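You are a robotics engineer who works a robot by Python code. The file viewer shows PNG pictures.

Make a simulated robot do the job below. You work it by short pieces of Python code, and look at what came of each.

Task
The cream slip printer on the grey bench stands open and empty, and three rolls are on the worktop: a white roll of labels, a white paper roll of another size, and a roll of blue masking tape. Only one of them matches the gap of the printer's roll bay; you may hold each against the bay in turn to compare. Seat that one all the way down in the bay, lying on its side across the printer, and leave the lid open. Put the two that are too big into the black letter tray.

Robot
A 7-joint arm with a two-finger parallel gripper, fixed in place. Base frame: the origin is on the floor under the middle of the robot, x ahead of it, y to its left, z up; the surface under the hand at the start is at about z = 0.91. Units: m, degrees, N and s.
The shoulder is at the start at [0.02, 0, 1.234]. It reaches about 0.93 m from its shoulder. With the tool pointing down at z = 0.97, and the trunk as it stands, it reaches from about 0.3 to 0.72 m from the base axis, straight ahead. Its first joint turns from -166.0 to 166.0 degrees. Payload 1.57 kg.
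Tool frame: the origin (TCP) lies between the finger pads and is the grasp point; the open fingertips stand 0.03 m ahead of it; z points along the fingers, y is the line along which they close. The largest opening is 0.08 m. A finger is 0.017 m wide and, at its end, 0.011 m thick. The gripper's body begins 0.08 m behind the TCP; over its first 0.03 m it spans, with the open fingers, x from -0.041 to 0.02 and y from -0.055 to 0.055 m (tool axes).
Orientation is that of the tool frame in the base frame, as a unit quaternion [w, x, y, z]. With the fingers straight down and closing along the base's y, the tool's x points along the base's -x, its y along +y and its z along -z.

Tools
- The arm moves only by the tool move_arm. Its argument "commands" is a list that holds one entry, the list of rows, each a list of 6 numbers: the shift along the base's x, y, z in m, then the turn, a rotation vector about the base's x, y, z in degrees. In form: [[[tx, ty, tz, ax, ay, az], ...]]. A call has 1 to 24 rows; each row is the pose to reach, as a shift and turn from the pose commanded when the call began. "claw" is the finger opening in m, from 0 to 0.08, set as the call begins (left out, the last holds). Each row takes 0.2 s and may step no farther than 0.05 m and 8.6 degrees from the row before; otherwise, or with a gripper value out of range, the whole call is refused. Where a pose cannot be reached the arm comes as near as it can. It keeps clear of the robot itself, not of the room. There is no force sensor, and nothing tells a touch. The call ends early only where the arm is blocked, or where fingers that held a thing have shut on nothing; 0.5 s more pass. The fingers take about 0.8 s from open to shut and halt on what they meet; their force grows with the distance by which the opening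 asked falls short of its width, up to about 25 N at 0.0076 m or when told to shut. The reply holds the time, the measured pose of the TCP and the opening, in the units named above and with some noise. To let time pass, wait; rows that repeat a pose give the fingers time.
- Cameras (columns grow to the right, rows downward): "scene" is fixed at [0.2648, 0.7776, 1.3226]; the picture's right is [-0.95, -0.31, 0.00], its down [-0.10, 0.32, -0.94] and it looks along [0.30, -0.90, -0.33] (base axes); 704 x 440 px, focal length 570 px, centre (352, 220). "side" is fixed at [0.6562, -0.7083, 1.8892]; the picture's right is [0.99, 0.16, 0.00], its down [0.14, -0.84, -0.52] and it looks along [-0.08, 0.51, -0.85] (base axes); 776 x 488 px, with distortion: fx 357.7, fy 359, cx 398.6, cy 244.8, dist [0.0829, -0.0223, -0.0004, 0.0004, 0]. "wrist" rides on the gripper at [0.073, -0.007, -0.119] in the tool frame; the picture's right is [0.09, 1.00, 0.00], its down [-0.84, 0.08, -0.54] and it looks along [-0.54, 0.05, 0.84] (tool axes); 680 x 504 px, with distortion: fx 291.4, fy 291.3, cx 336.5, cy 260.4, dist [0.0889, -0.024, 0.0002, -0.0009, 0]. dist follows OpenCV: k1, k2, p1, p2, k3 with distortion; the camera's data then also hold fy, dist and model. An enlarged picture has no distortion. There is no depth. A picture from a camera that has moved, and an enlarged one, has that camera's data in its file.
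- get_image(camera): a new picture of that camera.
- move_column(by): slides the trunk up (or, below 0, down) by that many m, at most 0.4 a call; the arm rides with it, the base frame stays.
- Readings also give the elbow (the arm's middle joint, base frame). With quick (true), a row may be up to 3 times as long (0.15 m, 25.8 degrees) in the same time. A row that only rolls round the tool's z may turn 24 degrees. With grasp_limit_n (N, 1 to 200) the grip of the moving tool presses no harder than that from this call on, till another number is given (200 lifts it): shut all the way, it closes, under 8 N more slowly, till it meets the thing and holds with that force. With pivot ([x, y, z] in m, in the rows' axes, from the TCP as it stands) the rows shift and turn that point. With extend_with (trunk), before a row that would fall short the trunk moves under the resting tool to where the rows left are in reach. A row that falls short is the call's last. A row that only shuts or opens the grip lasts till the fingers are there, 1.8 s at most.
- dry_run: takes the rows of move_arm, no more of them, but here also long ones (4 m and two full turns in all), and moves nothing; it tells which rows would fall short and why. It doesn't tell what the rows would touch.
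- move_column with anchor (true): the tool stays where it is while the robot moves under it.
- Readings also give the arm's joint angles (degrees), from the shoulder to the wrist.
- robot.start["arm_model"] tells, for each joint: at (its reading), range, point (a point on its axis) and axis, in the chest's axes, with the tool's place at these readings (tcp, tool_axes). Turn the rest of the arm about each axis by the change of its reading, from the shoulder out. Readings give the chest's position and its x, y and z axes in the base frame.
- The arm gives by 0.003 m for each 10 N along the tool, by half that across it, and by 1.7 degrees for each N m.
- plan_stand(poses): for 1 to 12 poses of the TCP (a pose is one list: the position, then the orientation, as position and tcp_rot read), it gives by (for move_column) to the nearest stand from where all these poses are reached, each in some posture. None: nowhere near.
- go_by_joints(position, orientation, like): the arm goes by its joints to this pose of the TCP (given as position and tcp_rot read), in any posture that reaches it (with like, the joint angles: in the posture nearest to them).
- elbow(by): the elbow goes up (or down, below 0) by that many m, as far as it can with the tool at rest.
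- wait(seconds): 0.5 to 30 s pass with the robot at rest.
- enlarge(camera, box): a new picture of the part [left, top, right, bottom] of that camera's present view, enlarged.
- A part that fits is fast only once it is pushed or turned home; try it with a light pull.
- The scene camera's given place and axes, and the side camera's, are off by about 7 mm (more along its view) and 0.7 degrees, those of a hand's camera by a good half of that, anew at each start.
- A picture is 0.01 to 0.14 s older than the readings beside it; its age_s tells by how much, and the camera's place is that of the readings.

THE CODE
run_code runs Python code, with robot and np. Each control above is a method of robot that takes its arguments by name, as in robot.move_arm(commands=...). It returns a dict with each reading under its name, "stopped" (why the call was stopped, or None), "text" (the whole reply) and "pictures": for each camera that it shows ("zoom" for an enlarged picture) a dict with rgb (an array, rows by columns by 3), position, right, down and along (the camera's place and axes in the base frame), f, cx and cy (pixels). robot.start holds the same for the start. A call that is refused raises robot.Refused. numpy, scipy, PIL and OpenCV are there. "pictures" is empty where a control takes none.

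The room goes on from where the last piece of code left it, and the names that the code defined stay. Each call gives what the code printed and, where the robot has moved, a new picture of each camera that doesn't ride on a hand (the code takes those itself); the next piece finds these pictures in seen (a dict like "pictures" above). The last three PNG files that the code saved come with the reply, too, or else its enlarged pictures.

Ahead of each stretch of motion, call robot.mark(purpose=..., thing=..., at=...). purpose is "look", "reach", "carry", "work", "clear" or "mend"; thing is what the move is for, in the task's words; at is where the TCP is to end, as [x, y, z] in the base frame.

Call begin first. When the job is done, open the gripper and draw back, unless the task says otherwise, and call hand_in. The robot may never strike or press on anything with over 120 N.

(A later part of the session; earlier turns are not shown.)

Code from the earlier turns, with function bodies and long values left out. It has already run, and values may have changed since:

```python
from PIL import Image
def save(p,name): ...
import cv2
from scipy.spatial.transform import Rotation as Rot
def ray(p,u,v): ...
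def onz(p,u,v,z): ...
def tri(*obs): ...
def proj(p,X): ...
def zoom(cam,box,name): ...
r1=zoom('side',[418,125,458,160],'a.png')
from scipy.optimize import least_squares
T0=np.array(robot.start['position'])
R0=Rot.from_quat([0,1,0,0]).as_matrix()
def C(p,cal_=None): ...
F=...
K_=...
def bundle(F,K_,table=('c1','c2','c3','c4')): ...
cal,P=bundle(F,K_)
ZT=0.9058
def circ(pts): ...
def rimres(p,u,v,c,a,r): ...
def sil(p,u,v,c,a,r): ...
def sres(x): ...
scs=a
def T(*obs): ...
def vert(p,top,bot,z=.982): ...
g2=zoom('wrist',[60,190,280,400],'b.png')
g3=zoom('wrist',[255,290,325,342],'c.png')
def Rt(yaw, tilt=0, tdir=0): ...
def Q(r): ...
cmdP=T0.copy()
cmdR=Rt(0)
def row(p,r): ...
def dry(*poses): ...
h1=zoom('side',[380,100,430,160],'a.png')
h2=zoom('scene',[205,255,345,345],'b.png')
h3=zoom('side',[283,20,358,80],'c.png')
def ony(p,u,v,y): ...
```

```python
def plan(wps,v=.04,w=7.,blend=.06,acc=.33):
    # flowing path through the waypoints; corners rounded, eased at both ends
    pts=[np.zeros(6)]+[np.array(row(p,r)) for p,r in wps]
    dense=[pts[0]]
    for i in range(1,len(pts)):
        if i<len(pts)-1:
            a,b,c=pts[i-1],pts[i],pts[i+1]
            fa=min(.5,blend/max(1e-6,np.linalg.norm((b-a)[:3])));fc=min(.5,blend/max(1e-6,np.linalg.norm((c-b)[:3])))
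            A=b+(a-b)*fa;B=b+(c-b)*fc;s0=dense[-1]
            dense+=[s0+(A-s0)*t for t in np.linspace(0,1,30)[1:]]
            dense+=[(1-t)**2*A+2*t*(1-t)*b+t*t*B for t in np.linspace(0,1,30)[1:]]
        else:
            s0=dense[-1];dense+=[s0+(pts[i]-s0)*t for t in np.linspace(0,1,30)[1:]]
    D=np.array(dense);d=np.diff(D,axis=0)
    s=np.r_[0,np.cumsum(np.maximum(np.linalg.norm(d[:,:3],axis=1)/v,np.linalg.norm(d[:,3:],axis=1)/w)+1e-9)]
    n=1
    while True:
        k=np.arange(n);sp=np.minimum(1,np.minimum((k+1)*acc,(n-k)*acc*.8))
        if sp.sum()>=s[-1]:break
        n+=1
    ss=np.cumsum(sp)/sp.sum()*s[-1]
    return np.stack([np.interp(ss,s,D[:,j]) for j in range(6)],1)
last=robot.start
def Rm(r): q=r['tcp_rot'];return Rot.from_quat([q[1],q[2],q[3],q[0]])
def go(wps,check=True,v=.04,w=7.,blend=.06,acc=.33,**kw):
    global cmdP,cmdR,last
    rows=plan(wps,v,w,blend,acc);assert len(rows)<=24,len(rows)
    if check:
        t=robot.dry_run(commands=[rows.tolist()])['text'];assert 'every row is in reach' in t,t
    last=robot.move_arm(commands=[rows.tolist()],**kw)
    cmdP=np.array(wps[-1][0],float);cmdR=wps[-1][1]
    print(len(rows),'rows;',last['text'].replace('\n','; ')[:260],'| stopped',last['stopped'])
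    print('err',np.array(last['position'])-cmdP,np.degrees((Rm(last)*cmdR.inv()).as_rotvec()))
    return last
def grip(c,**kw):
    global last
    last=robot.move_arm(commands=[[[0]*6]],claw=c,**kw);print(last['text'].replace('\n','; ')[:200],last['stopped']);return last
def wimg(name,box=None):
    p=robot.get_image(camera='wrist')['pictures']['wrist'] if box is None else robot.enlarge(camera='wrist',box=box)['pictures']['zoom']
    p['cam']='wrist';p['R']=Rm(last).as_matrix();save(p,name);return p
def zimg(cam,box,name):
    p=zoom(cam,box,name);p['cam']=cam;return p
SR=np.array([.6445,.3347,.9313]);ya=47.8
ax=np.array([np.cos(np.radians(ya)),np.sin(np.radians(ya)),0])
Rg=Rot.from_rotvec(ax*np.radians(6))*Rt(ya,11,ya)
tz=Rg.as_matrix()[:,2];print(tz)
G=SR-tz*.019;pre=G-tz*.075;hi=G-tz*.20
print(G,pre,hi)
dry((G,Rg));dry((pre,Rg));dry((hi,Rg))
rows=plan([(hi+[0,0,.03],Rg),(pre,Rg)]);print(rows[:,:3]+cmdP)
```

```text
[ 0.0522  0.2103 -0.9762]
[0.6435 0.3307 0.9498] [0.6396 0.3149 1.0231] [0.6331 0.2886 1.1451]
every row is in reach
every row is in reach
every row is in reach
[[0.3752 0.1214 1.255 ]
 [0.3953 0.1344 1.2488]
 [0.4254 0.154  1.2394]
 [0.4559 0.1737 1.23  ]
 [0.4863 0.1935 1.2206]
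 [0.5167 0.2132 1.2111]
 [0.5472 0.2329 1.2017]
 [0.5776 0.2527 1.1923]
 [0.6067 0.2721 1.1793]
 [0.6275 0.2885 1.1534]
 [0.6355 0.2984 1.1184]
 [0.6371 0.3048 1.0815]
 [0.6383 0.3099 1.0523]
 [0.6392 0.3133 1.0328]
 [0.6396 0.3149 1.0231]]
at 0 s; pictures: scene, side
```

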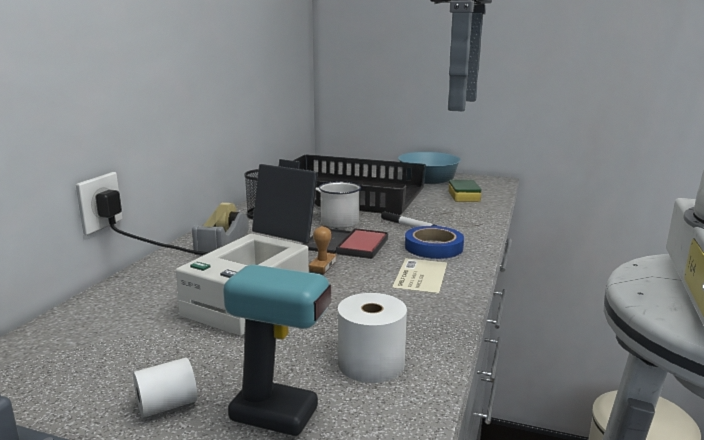

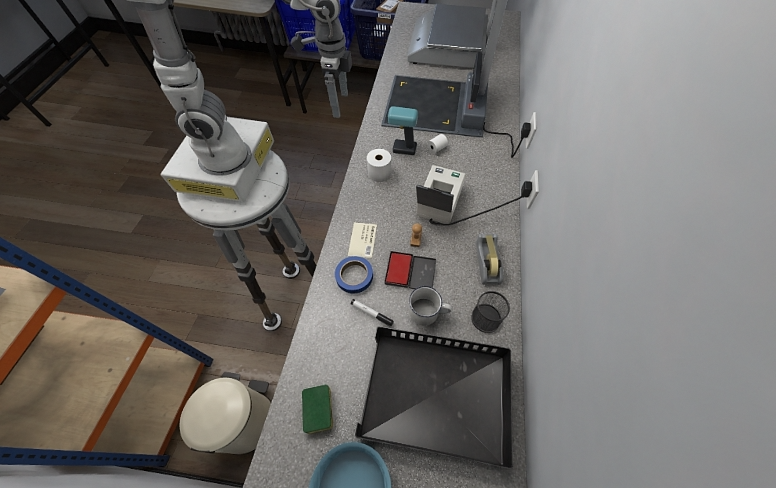

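```python
robot.mark(purpose='reach',thing='small white roll that matches the bay',at=G.tolist())
go([(hi+[0,0,.03],Rg),(pre,Rg)],claw=.072)
w1=wimg('a.png')
def drawcyl(p,c,a,r,L,name,col=(255,0,0)):
    im=np.ascontiguousarray(p['rgb']).astype(np.uint8).copy();a=np.array(a,float)
    b=np.cross(a,[0,0,1] if abs(a[2])<.8 else [1,0,0]);b/=np.linalg.norm(b);e=np.cross(a,b);t=np.linspace(0,2*np.pi,48)
    for s in(-1,1):
        for u in proj(C(p),c+s*a*L/2+r*(np.outer(np.cos(t),b)+np.outer(np.sin(t),e))):cv2.circle(im,(int(round(u[0])),int(round(u[1]))),1,col,-1)
    Image.fromarray(im).save(name)
u=proj(C(w1),SR)[0];print(u)
w1z=wimg('b.png',[u[0]-100,u[1]-75,u[0]+100,u[1]+75]);drawcyl(w1z,SR,ax,.0252,.0577,'b.png')
```

```text
15 rows; time_s: 3.5; position: [0.6391, 0.3157, 1.0236]; tcp_rot: [0.067, -0.397, 0.911, 0.086]; finger_gap: 0.0721; joint angles: [-19.3, 65.3, 11.2, 49.8, -0.3, 57.5, -23.5]; elbow: [0.3392, 0.1193, 1.352]; joints allow a turn about the tool's z of: [210.0, -160.0]; | stopped None
err [-0.0005  0.0008  0.0005] [-0.0081 -0.0685 -0.1356]
[334.8384 187.0763]
at 3 s; pictures: scene, side, a.png, b.png
```

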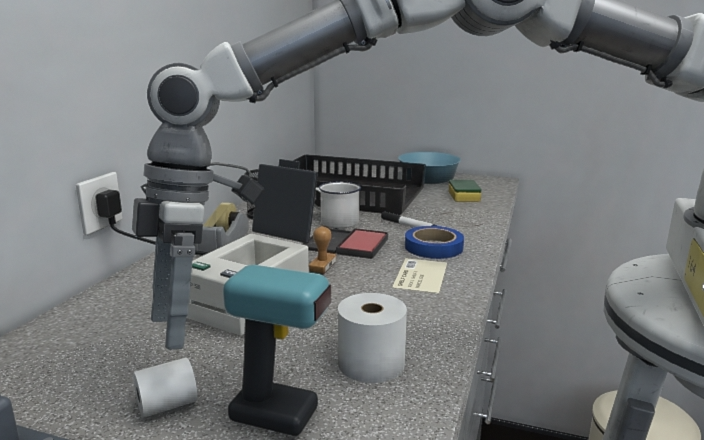

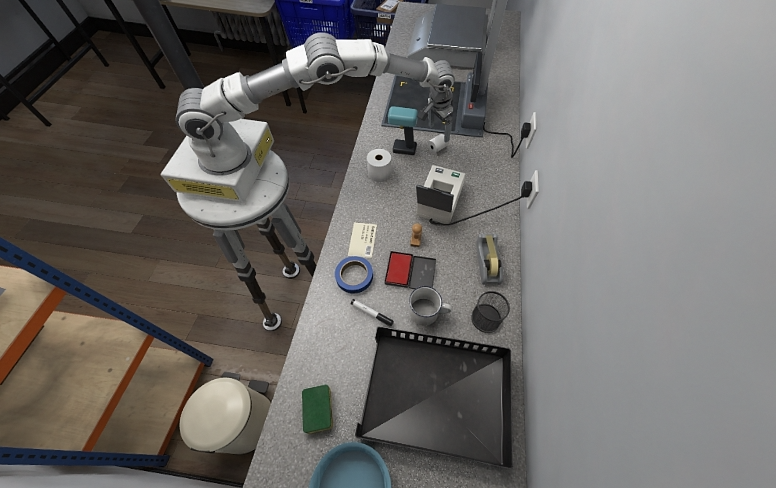

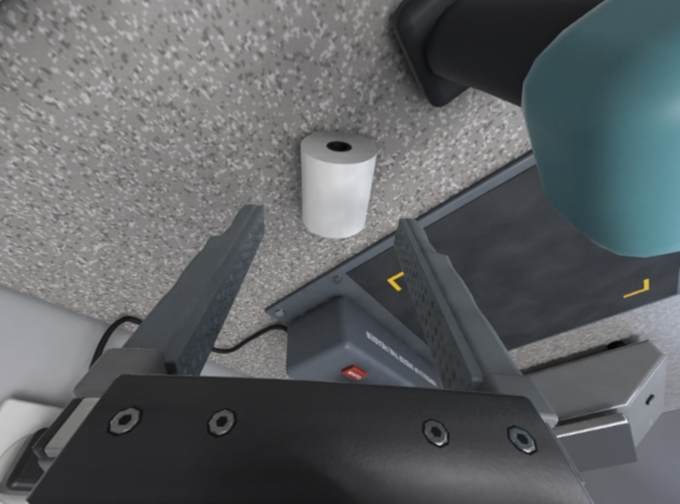

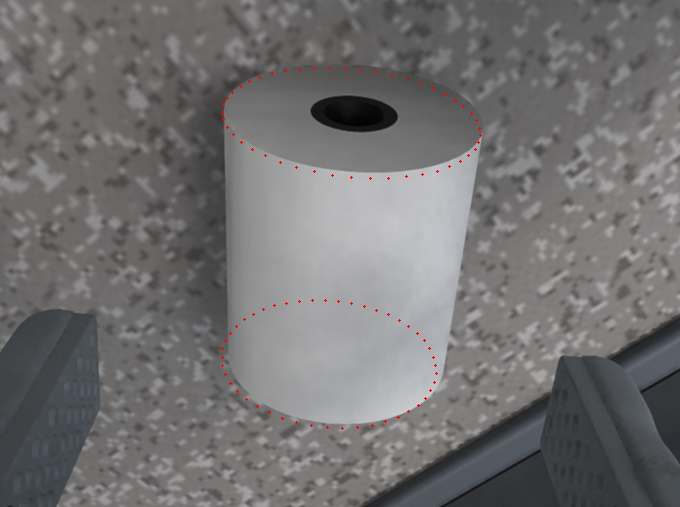

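```python
G=G+np.array([-.0007,-.0005,0])
go([(G,Rg)],v=.025)
grip(0.,grasp_limit_n=20)
w2=wimg('a.png');drawcyl(w2,SR,ax,.0252,.0577,'a.png')
_=zimg('scene',[90,250,330,430],'b.png')
```

```text
6 rows; time_s: 5.0; position: [0.6419, 0.3309, 0.9497]; tcp_rot: [0.066, -0.397, 0.911, 0.087]; finger_gap: 0.0721; joint angles: [-21.2, 74.8, 10.8, 43.1, -0.7, 54.7, -23.3]; elbow: [0.3493, 0.1351, 1.2945]; joints allow a turn about the tool's z of: [210.0, -160.0] | stopped None
err [-0.0009  0.0007 -0.0001] [ 0.0507  0.0816 -0.118 ]
time_s: 6.2; position: [0.642, 0.3307, 0.9497]; tcp_rot: [0.066, -0.397, 0.911, 0.087]; finger_gap: 0.0488; joint angles: [-21.2, 74.8, 10.8, 43.1, -0.7, 54.6, -23.3]; elbow: [0.3493, 0.1351, 1.2945]; None
at 6 s; pictures: scene, side, a.png, b.png
```

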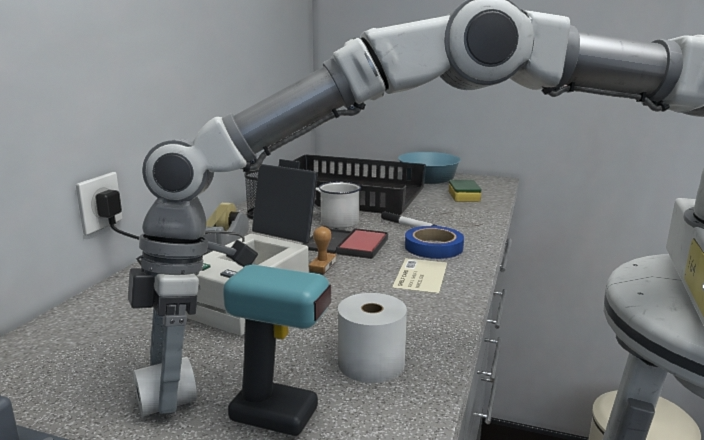

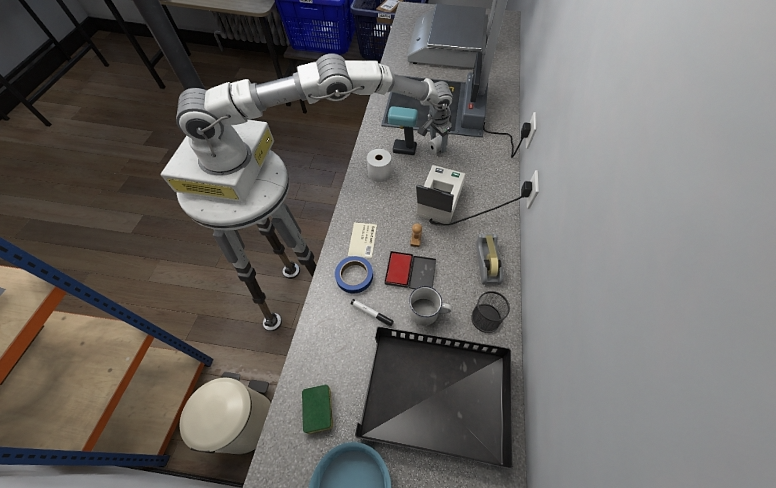

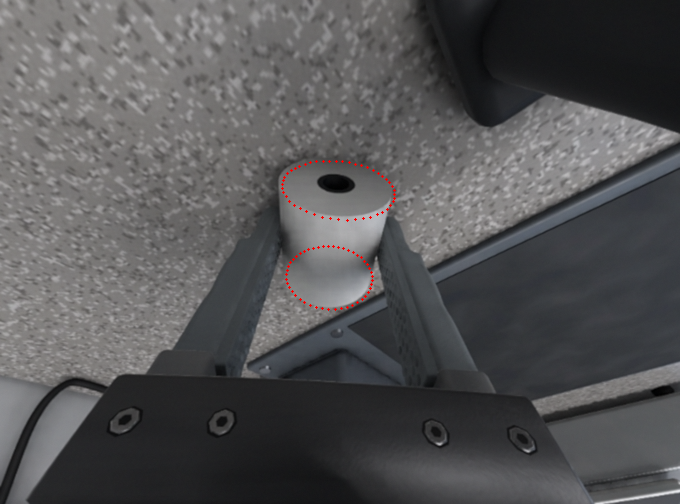

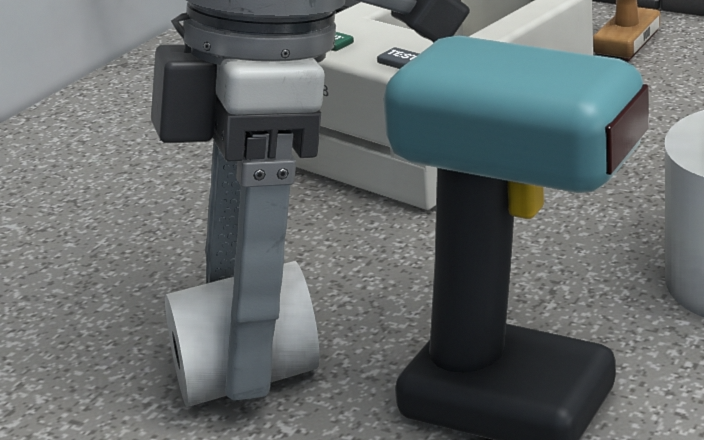

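```python
yb=-10.6;Rb=Rt(yb,11,yb);tzb=Rb.as_matrix()[:,2];axb=np.array([np.cos(np.radians(yb)),np.sin(np.radians(yb)),0])
BC=np.array([.6753,.0615,.931+.0252])
B=BC-tzb*.019
robot.mark(purpose='carry',thing='small white roll into the printer roll bay',at=B.tolist())
go([(G-tz*.135+[.008,0,0],Rg),(B+[0,0,.115],Rb),(B+[0,0,.07],Rb)],blend=.05)
w3=wimg('a.png')
w3z=wimg('b.png',[225,130,445,320])
def dots(p,pts,name):
    im=np.array(Image.open(name)).copy()
    for u in proj(C(p),np.array(pts)):cv2.circle(im,(int(round(u[0])),int(round(u[1]))),2,(0,255,0),-1)
    Image.fromarray(im).save(name)
drawcyl(w3z,np.array(last['position'])+tzb*.019,axb,.0252,.0577,'b.png');dots(w3z,[P[k] for k in('fn','ff','bf','bn','test','print')],'b.png')
c3=zimg('scene',[190,170,330,290],'c.png');drawcyl(c3,np.array(last['position'])+tzb*.019,axb,.0252,.0577,'c.png')
```

```text
15 rows; time_s: 8.9; position: [0.6542, 0.1927, 1.0866]; tcp_rot: [0.082, -0.182, 0.979, 0.046]; finger_gap: 0.0; joint angles: [-13.6, 52.1, 3.7, 64.3, 1.8, 53.8, -6.5]; elbow: [0.3152, 0.0742, 1.431]; joints allow a turn about the tool's z of: [200.0, -190.0]; trunk | stopped stopped in row 9: the held thing left the tool; the commanded pose is now the measured one
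err [-0.0175  0.1305  0.0417] [ 3.4073  1.1075 31.9845]
at 9 s; pictures: scene, side, a.png, b.png, c.png
```

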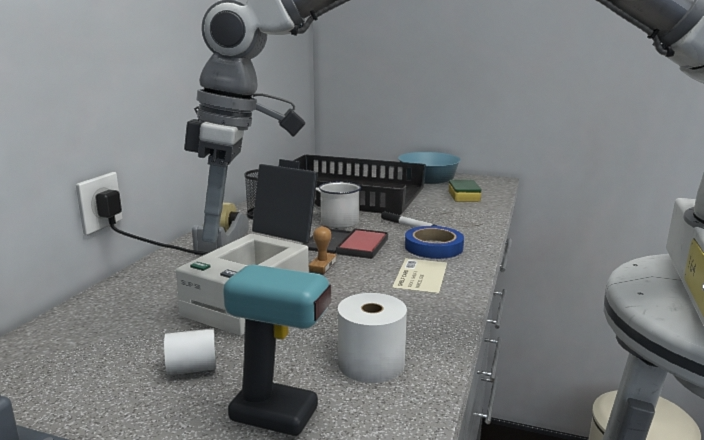

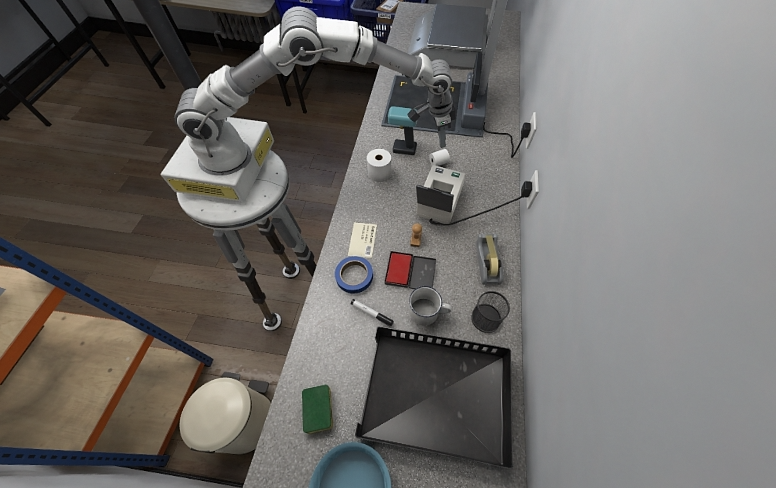

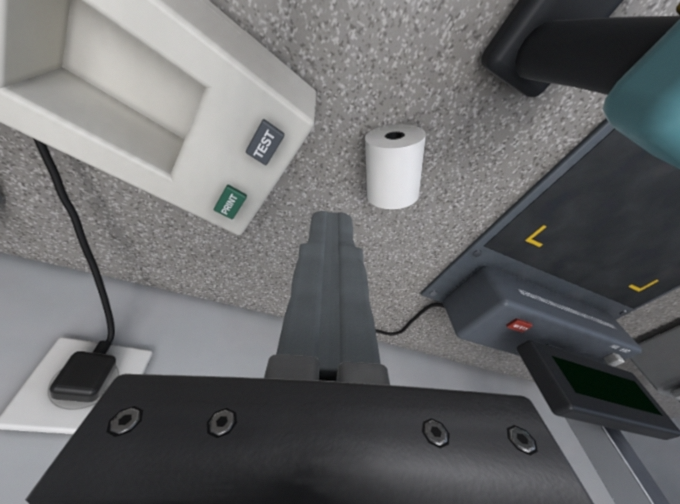

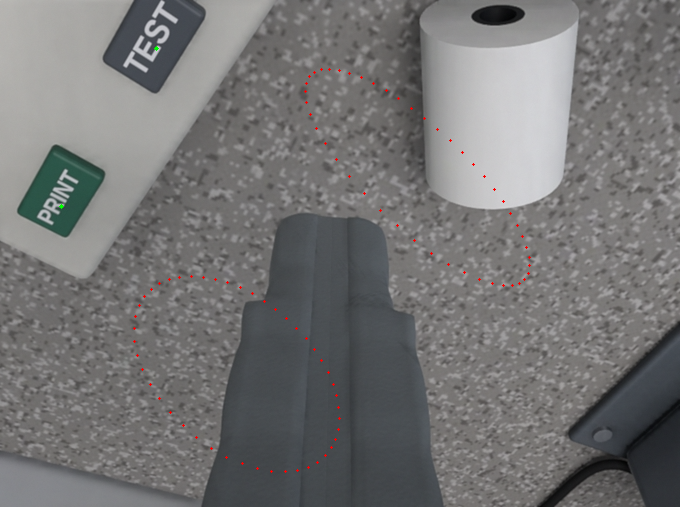

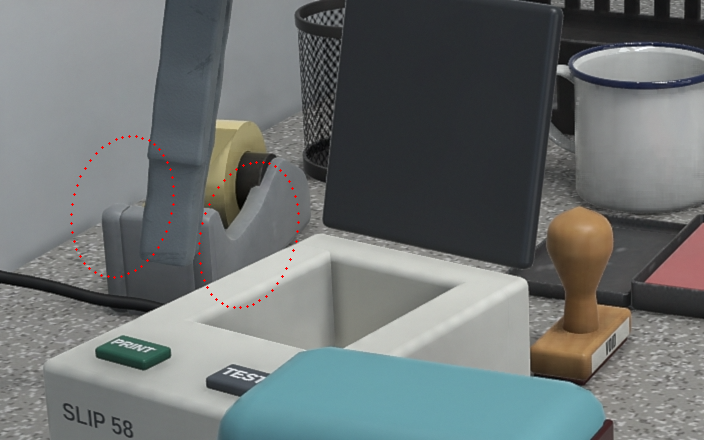

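```python
print(last['text'])
cmdP=np.array(last['position']);cmdR=Rm(last)
w4=wimg('a.png',[325,110,465,220])
r4=zimg('side',[380,100,480,185],'b.png')
r5=zimg('scene',[140,310,240,395],'c.png')
```

```text
time_s: 8.9
position: [0.6542, 0.1927, 1.0866]
tcp_rot: [0.082, -0.182, 0.979, 0.046]
finger_gap: 0.0
joint angles: [-13.6, 52.1, 3.7, 64.3, 1.8, 53.8, -6.5]
elbow: [0.3152, 0.0742, 1.431]
joints allow a turn about the tool's z of: [200.0, -190.0]
trunk travel left (down, up): [-0.414, 0.066]
chest position: [-0.0009, 0.0007, 1.2336]
chest axes: [[1.0, 0.0, 0.0], [0.0, 1.0, 0.0], [0.0, 0.0, 1.0]]
stopped in row 9: the held thing left the tool; the commanded pose is now the measured one
at 9 s; pictures: a.png, b.png, c.png
```

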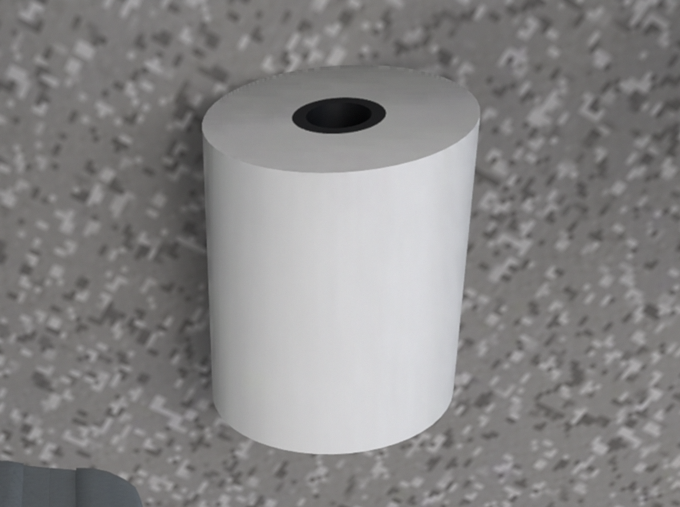

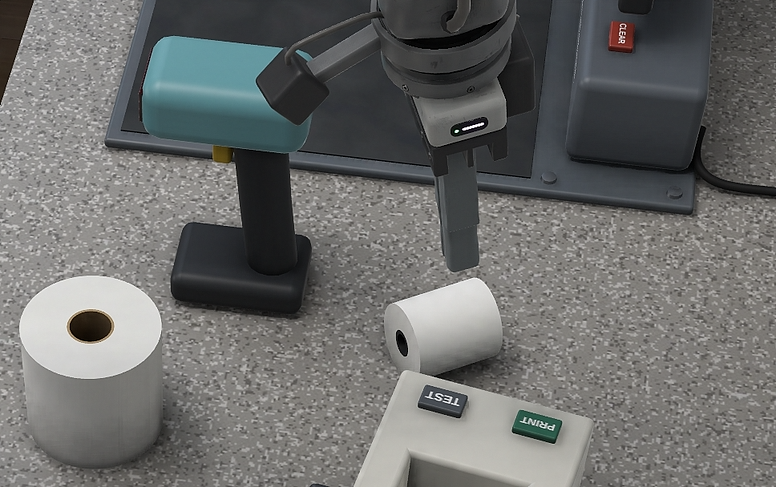

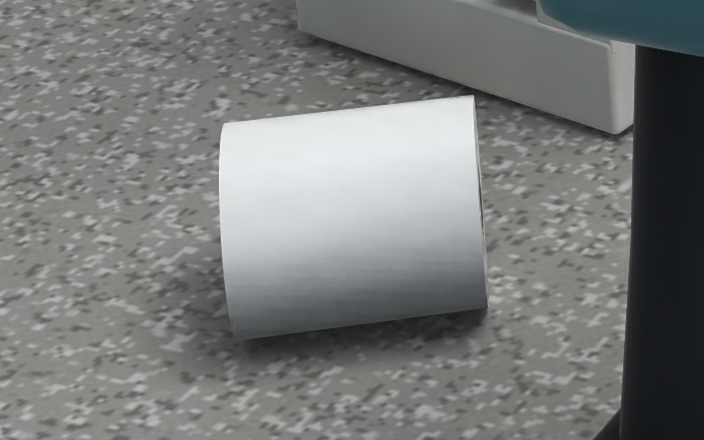

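```python
def sres(x):
    c=x[:3];a=np.array([np.cos(x[3]),np.sin(x[3]),0]);r=x[4];L=x[5];e0=c-a*L/2;e1=c+a*L/2;R=[]
    for p,u,v in[(w4,339,115),(r4,402,343),(r5,481,200)]:
        o,d=ray(C(p),u,v);R+=list(np.cross(d,e0-o))
    R+=[rimres(w4,u,v,e0,a,r) for u,v in[(202,125),(480,110),(330,172),(250,163),(430,153)]]
    R+=[rimres(w4,u,v,e1,a,r) for u,v in[(330,454),(250,437),(420,433)]]
    R+=[rimres(r5,u,v,e1,a,r) for u,v in[(226,123),(220,220),(238,338)]]+[rimres(r5,u,v,e0,a,r) for u,v in[(473,96),(487,307)]]
    R+=[sil(w4,u,v,c,a,r) for u,v in[(207,260),(467,260)]]+[sil(r5,u,v,c,a,r) for u,v in[(350,108),(360,323)]]
    return np.array(R)*1000
s=least_squares(sres,[.65,.26,.931,.5,.025,.057],diff_step=1e-3);print(s.x,np.degrees(s.x[3]),s.fun)
print('scanner window corner expected',proj(C(r4),[[0.4626,0.2878,1.0649],[0.4627,0.3292,1.0658]]),proj(C(r4),[P['test'],P['print']]))
SR=s.x[:3].copy();ya=np.degrees(s.x[3])
for t in(0,4,6):dry((SR+[0,0,.008],Rt(ya,t,ya)),(SR+[0,0,.13],Rt(ya,t,ya)))
```

```text
[0.6581 0.2623 0.9313 0.5421 0.0251 0.0576] 31.059505134529314 [ 0.9096 -0.8867 -0.1352 -0.709   0.3547  0.3703  0.3729  1.1311 -1.2124
  0.5361  0.5211  1.1938  0.6901  1.9681  1.1905  1.517   0.5341  1.384
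  0.9725  0.4967  1.8758  1.1712 -0.2832  0.7396  0.8364 -0.5738]
scanner window corner expected [[140.1846  94.7165]
 [152.6332  47.8055]] [[442.8807 398.6109]
 [538.608  424.6359]]
every row is in reach
every row is in reach
every row is in reach
at 9 s; pictures: scene, side
```

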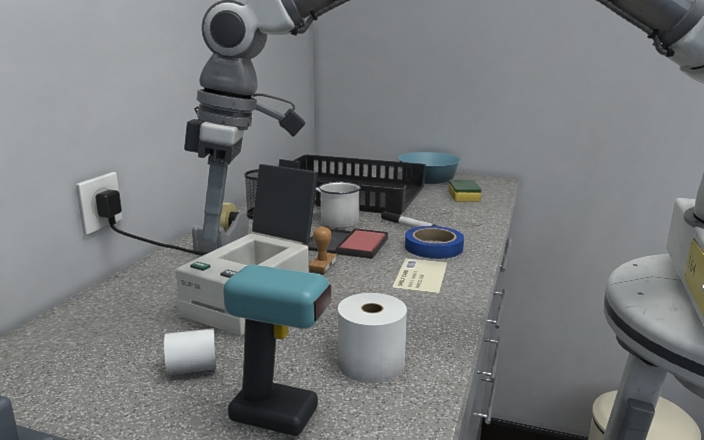

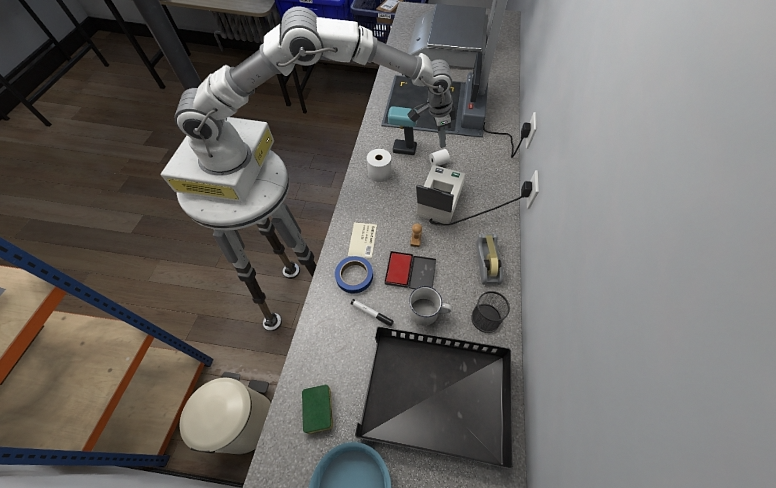

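```python
w5=wimg('a.png',[150,70,330,245])
w6=wimg('b.png',[0,0,230,190])
```

```text
at 9 s; pictures: a.png, b.png
```

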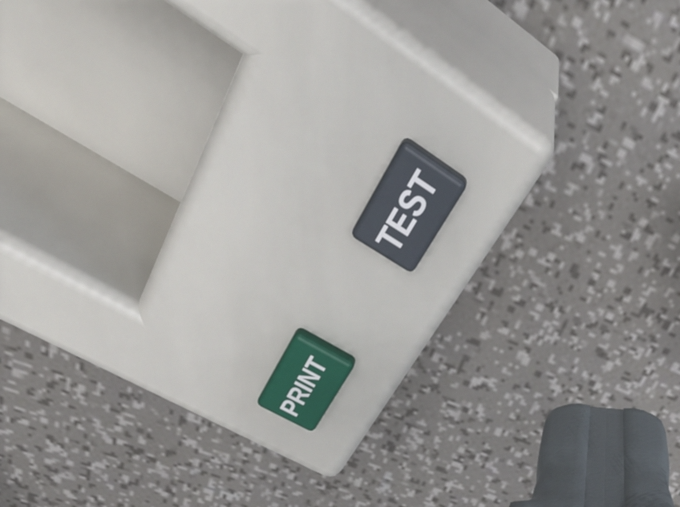

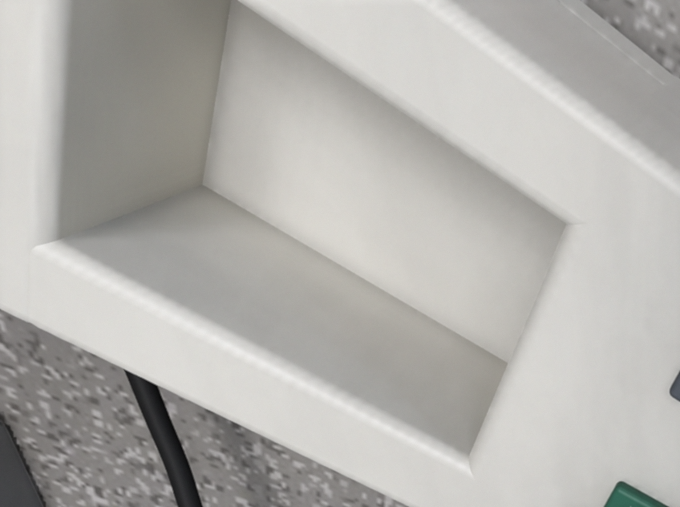

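```python
F['print'].append((w5,304,386));F['test'].append((w5,406,212));F['fn'].append((w5,257,53));F['ff'].append((w5,143,322));F['bf'].append((w6,35,249))
F['floor']=[(w6,203,185),(g3,130,166)]
F['hub2']=[(w4,339,115),(r4,402,343),(r5,481,200)]
F['hub1']=[(w1z,354,113),(r1,303,307)]
K_.append((w5,603,407,np.array(last['position'])+Rm(last).apply([.0085,0,.03])))
cal,P=bundle(F,K_)
for n in F:print(n,T(*F[n]))
for p,u,v,X in K_:print(p['cam'],proj(C(p),X)[0]-[u,v])
s=least_squares(sres,[.65,.26,.931,.5,.025,.057],diff_step=1e-3);print(s.x,np.degrees(s.x[3]),s.fun)
```

```text
cost 26.14324046984661 193
wrist [-0.0031  0.0015  0.0035] [-0.0652  0.3676  0.0873]
side [ 0.0001  0.0039 -0.0019] [ 0.1673 -0.3275  0.0599]
scene [ 0.009   0.0012 -0.006 ] [-0.4979  0.151   0.5047]
print (array([0.7177, 0.1394, 0.9891]), [0.0004, 0.0003, 0.0005, 0.0004])
test (array([0.6619, 0.1498, 0.9897]), [0.0003, 0.0002, 0.0003])
fn (array([0.6461, 0.1128, 0.9844]), [0.0001, 0.0003, 0.0004])
ff (array([0.7179, 0.0989, 0.9842]), [0.0002, 0.0001, 0.0007, 0.0009])
bf (array([0.7019, 0.0095, 0.9844]), [0.0001, 0.0003, 0.0003])
bn (array([0.6294, 0.0246, 0.9843]), [0.0006, 0.0006])
big (array([0.4501, 0.1773, 0.9853]), [0.0001, 0.0002, 0.0002])
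c1 (array([ 0.4142, -0.1775,  0.9071]), [0.0003, 0.0001, 0.0003])
c2 (array([ 0.4058, -0.0509,  0.907 ]), [0.0003, 0.0002, 0.0002])
c3 (array([ 0.482 , -0.0454,  0.9071]), [0.0004, 0.0002, 0.0002])
c4 (array([ 0.4908, -0.1726,  0.9066]), [0.0002, 0.0002, 0.0001])
ink1 (array([ 0.5518, -0.253 ,  0.9186]), [0.0008, 0.0002, 0.0007])
ink2 (array([ 0.6131, -0.2521,  0.919 ]), [0.0006, 0.0008, 0.0005])
ink3 (array([ 0.6122, -0.1521,  0.9201]), [0.0003, 0.0004, 0.0006])
floor (array([0.699 , 0.0128, 0.9295]), [0.0001, 0.0001])
hub2 (array([0.6325, 0.2471, 0.9317]), [0.0004, 0.0001, 0.0004])
hub1 (array([0.6236, 0.3138, 0.9306]), [0.0002, 0.0002])
side [-1.6731 -0.1249]
side [-1.5288 -0.7651]
scene [-1.1644  2.9159]
scene [-4.0302  0.0196]
wrist [-17.7843  -3.0041]
wrist [-0.5558  1.4734]
wrist [11.8467  0.231 ]
[0.6567 0.2624 0.9316 0.5604 0.025  0.0573] 32.11080243510651 [ 0.2431 -0.2575 -0.0436 -0.1292 -0.0277 -0.0244  0.1028  0.3392 -0.3727
  0.1975  0.0519  0.3596  0.2361  0.7802  0.2954  0.5611  0.1     0.3598
  0.4478  0.0052  0.607   0.5674 -0.012   0.3981  0.3484 -0.1874]
at 9 s; pictures: none, as the robot has not moved
```

```python
SR=s.x[:3].copy();ya=np.degrees(s.x[3]);ax=np.array([np.cos(s.x[3]),np.sin(s.x[3]),0])
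Rg=Rt(ya,4,ya);tz=Rg.as_matrix()[:,2];G=SR-tz*.0085
robot.mark(purpose='mend',thing='small white roll that slipped onto the worktop',at=G.tolist())
go([(G-tz*.105,Rg),(G,Rg)],v=.026,blend=.035,claw=.072)
w7=wimg('a.png',[225,130,445,340]);drawcyl(w7,SR,ax,.025,.057,'a.png')
_=zimg('scene',[110,270,270,400],'b.png')
```

```text
10 rows; time_s: 11.2; position: [0.6565, 0.2629, 0.9402]; tcp_rot: [0.034, -0.277, 0.96, 0.008]; finger_gap: 0.0717; joint angles: [-21.2, 75.0, 3.2, 43.0, -3.1, 58.1, -8.7]; elbow: [0.3508, 0.1309, 1.2942]; joints allow a turn about the tool's z of: [200.0, -180.0];  | stopped None
err [0.0003 0.0008 0.0001] [-0.1691 -0.1054  0.0723]
at 11 s; pictures: scene, side, a.png, b.png
```

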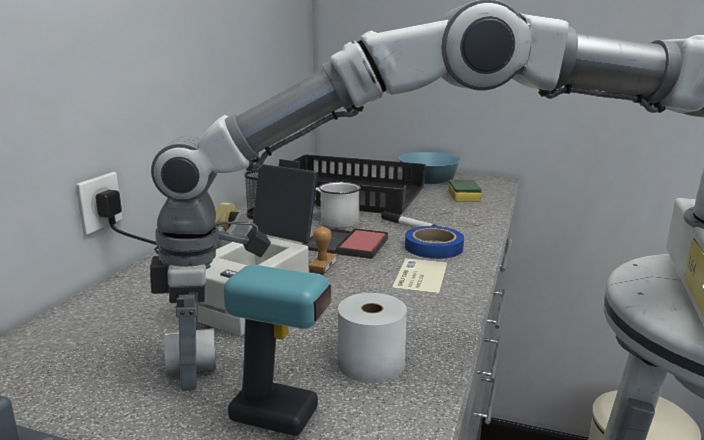

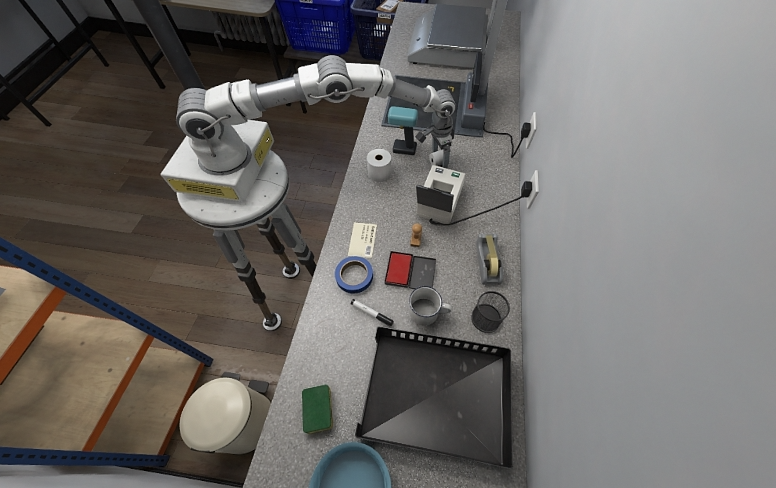

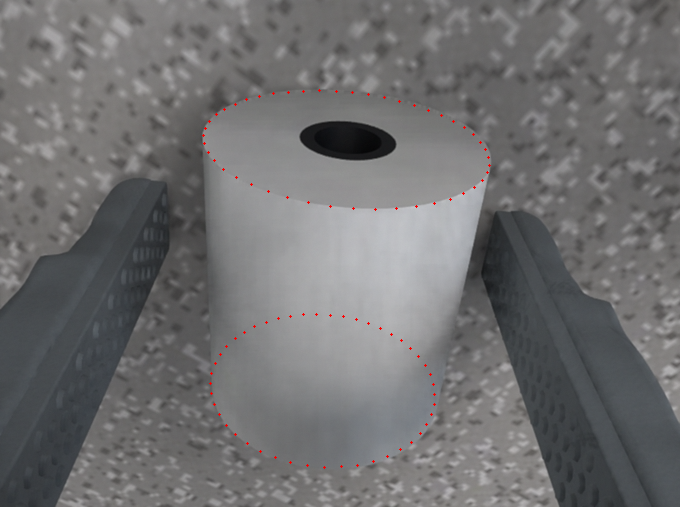

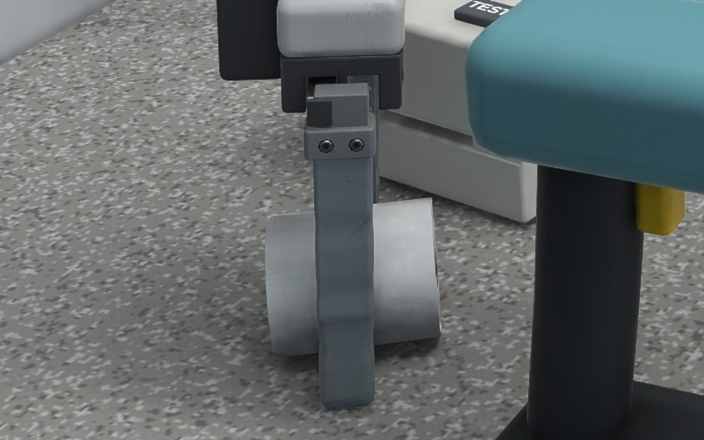

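```python
def hub(p):
    g=np.asarray(p['rgb']).astype(float).mean(2);m=(g<48).astype(np.uint8);m[:,:250]=0;m[:,450:]=0;m[300:]=0
    n,l,st,ce=cv2.connectedComponentsWithStats(m);i=1+np.argmax(st[1:,4]);return ce[i],st[i]
grip(0.,grasp_limit_n=200)
w8=wimg('a.png',[225,130,445,340]);print(hub(w7),hub(w8))
yb=-10.5;Rb=Rt(yb,4,yb);tzb=Rb.as_matrix()[:,2];axb=np.array([np.cos(np.radians(yb)),np.sin(np.radians(yb)),0])
BC=np.mean([P[k] for k in('fn','ff','bf','bn')],0);BC[2]=.9298+.025;B=BC-tzb*.0085;print(BC)
robot.mark(purpose='carry',thing='small white roll into the printer roll bay',at=B.tolist())
go([(G+[0,0,.025],Rg)],v=.025,check=False)
w9=wimg('b.png',[225,130,445,340]);print(hub(w9))
_=zimg('scene',[110,270,270,400],'c.png')
w10=wimg('b.png',[225,130,445,340]);print(hub(w10))
```

```text
time_s: 12.3; position: [0.6564, 0.2624, 0.9401]; tcp_rot: [0.035, -0.277, 0.96, 0.009]; finger_gap: 0.0488; joint angles: [-21.0, 74.9, 3.3, 43.3, -3.0, 57.9, -8.8]; elbow: [0.3527, 0.1275, 1.2964];  None
(array([347.4375, 140.2187]), array([ 300,  122,   96,   38, 2775], dtype=int32)) (array([339.748 , 139.6342]), array([ 293,  121,   95,   38, 2813], dtype=int32))
[0.6738 0.0614 0.9548]
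3 rows; time_s: 13.3; position: [0.6566, 0.2623, 0.9653]; tcp_rot: [0.035, -0.276, 0.96, 0.01]; finger_gap: 0.0488; joint angles: [-21.0, 72.3, 3.4, 44.1, -3.0, 59.6, -8.8]; elbow: [0.3461, 0.1301, 1.3098]; joints allow a turn about the tool's z of: [200.0, -180.0]; t | stopped None
err [0.0004 0.0002 0.0002] [ 0.0866 -0.1511 -0.0312]
(array([339.7236, 139.7088]), array([ 293,  121,   95,   38, 2771], dtype=int32))
(array([339.731 , 139.6955]), array([ 293,  121,   95,   38, 2788], dtype=int32))
at 13 s; pictures: scene, side, a.png, c.png, b.png
```

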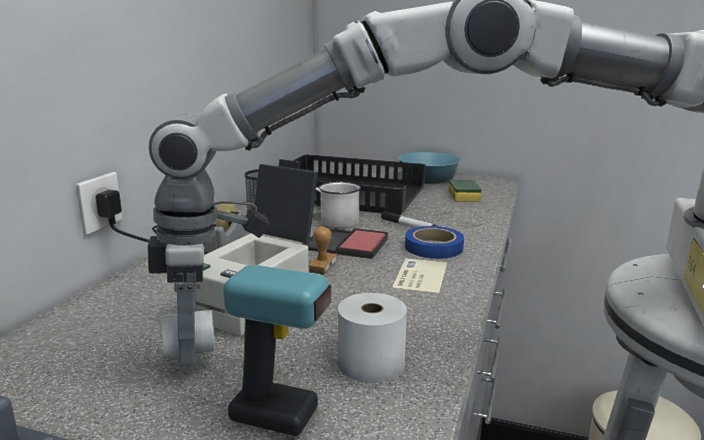

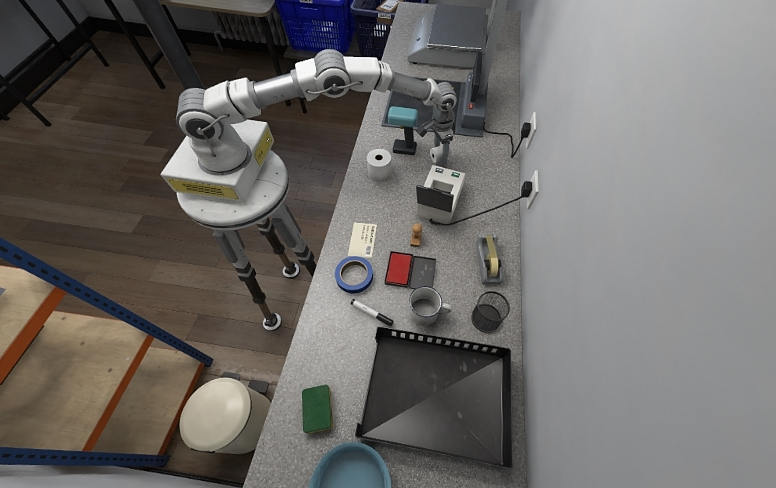

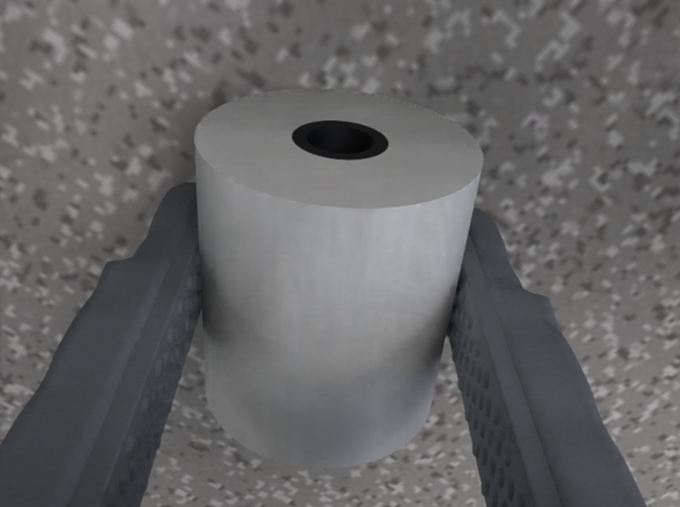

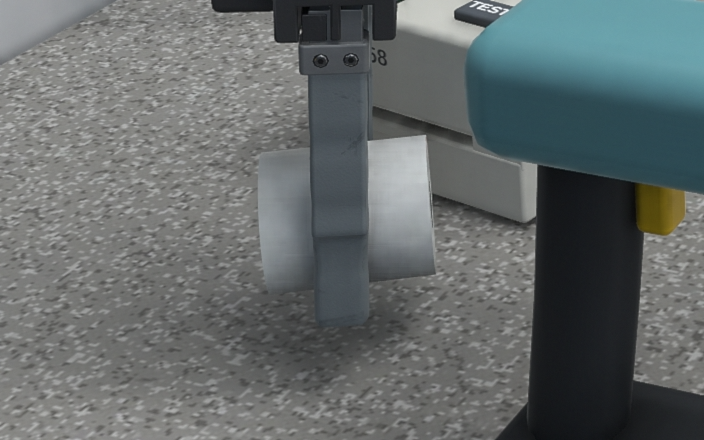

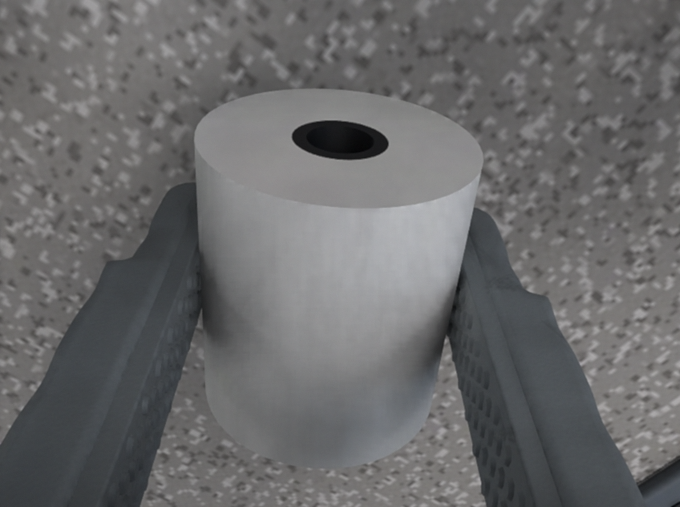

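```python
go([([G[0]-.003,G[1]-.005,1.058],Rg),([B[0],B[1],1.058],Rb),(B+[0,0,.066],Rb)],blend=.04,v=.032,w=6)
w11=wimg('a.png',[225,130,445,340]);print(hub(w11))
w12=wimg('a.png',[215,100,465,330]);dots(w12,[P[k] for k in('fn','ff','bf','bn','test','print')],'a.png')
c3=zimg('scene',[195,185,325,285],'b.png');drawcyl(c3,np.array(last['position'])+tzb*.0085,axb,.025,.057,'b.png')
s3=zimg('side',[410,150,480,215],'c.png');drawcyl(s3,np.array(last['position'])+tzb*.0085,axb,.025,.057,'c.png')
```

```text
13 rows; time_s: 16.3; position: [0.6734, 0.0638, 1.0303]; tcp_rot: [0.036, 0.092, 0.995, -0.004]; finger_gap: 0.0488; joint angles: [-8.6, 59.5, -5.4, 59.3, 4.0, 57.6, 14.6]; elbow: [0.3422, 0.0456, 1.3865]; joints allow a turn about the tool's z of: [180.0, -210.0];  | stopped None
err [0.0001 0.0022 0.001 ] [-0.1029 -0.1348 -0.068 ]
(array([339.7588, 139.6817]), array([ 293,  121,   95,   38, 2765], dtype=int32))
at 16 s; pictures: scene, side, a.png, b.png, c.png
```

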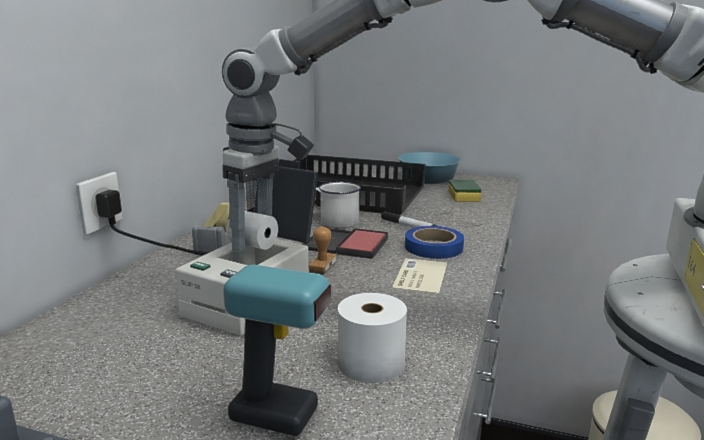

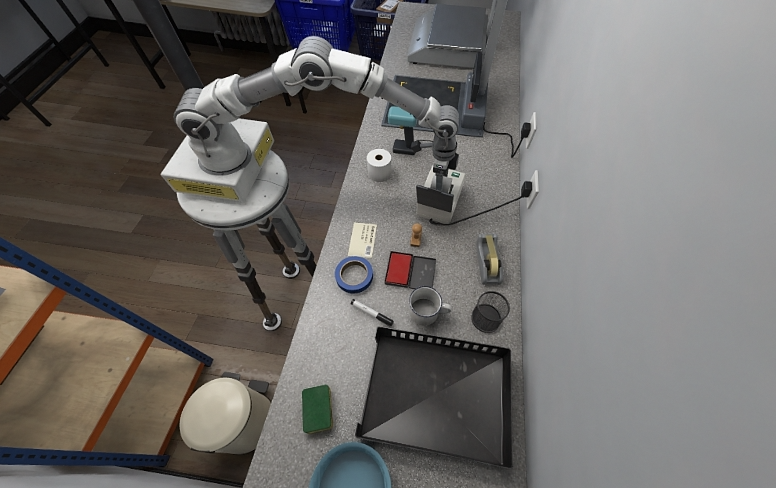

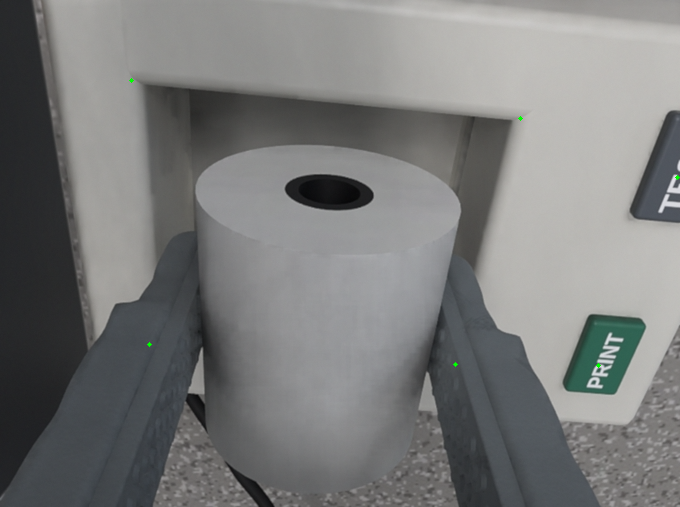

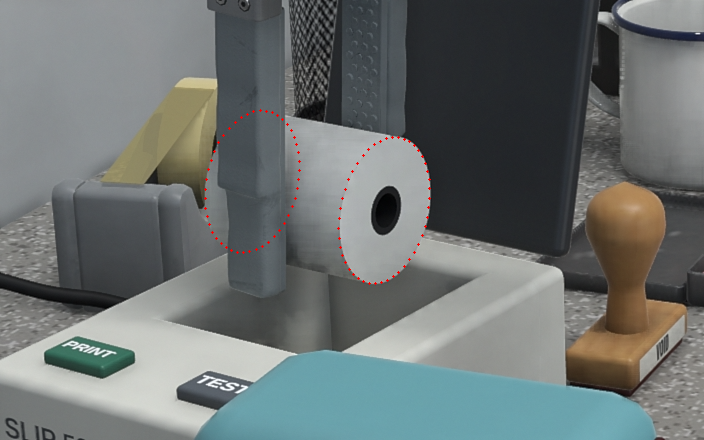

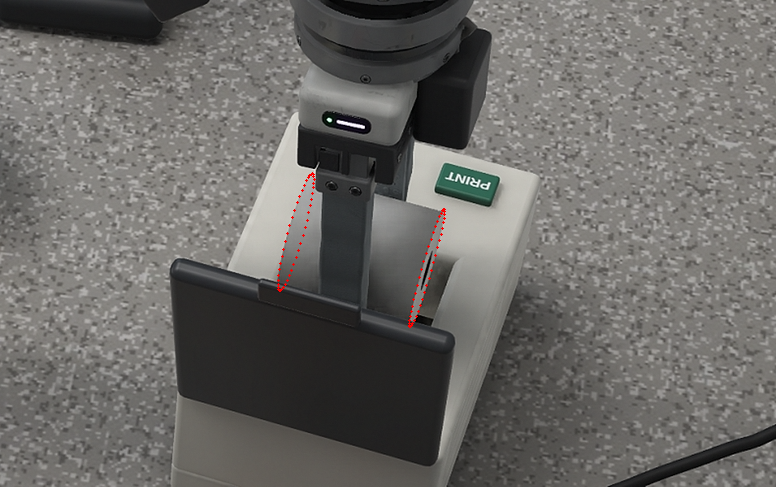

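```python
eyb=np.cross([0,0,1],axb)
def loc(X):d=X-BC;return np.array([d@axb,d@eyb,X[2]])
for uv in[(146,90),(155,260),(508,122),(478,270),(200,90),(450,115)]:print(uv,loc(onz(C(w12),*uv,.982)))
print('tcp',loc(np.array(last['position'])))
r=robot.get_image(camera='wrist');print(r['text'][:200])
for uv in[(57,238),(468,452)]:print(uv,loc(onz(C(w6),*uv,.9815)))
print(loc(P['floor']))
```

```text
(146, 90) [-0.0343 -0.0417  0.982 ]
(155, 260) [ 0.0104 -0.0428  0.982 ]
(508, 122) [-0.0348  0.0437  0.982 ]
(478, 270) [0.0053 0.0454 0.982 ]
(200, 90) [-0.0355 -0.0292  0.982 ]
(450, 115) [-0.0351  0.0296  0.982 ]
tcp [-0.0009  0.0022  1.0303]
taken
(57, 238) [ 0.0335 -0.0439  0.9815]
(468, 452) [0.0333 0.042  0.9815]
[ 0.0336 -0.0433  0.9295]
at 16 s; pictures: none, as the robot has not moved
```

```python
go([(B+[0,-.0005,-.0008],Rb)],v=.016,check=False)
w11=wimg('a.png',[225,130,445,340]);print(hub(w11))
w12=wimg('a.png',[195,100,485,360])
c3=zimg('scene',[195,185,325,285],'b.png')
```

```text
7 rows; time_s: 18.1; position: [0.6749, 0.0623, 0.9618]; tcp_rot: [0.037, 0.091, 0.995, -0.004]; finger_gap: 0.0488; joint angles: [-8.3, 65.8, -5.0, 58.7, 4.2, 51.8, 14.4]; elbow: [0.3608, 0.0478, 1.3494]; joints allow a turn about the tool's z of: [180.0, -210.0];  | stopped None
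err [ 0.0016  0.0012 -0.0007] [-0.1174 -0.2485  0.0464]
(array([324.4205, 181.4915]), array([250, 173, 174,  17, 761], dtype=int32))
at 18 s; pictures: scene, side, a.png, b.png
```

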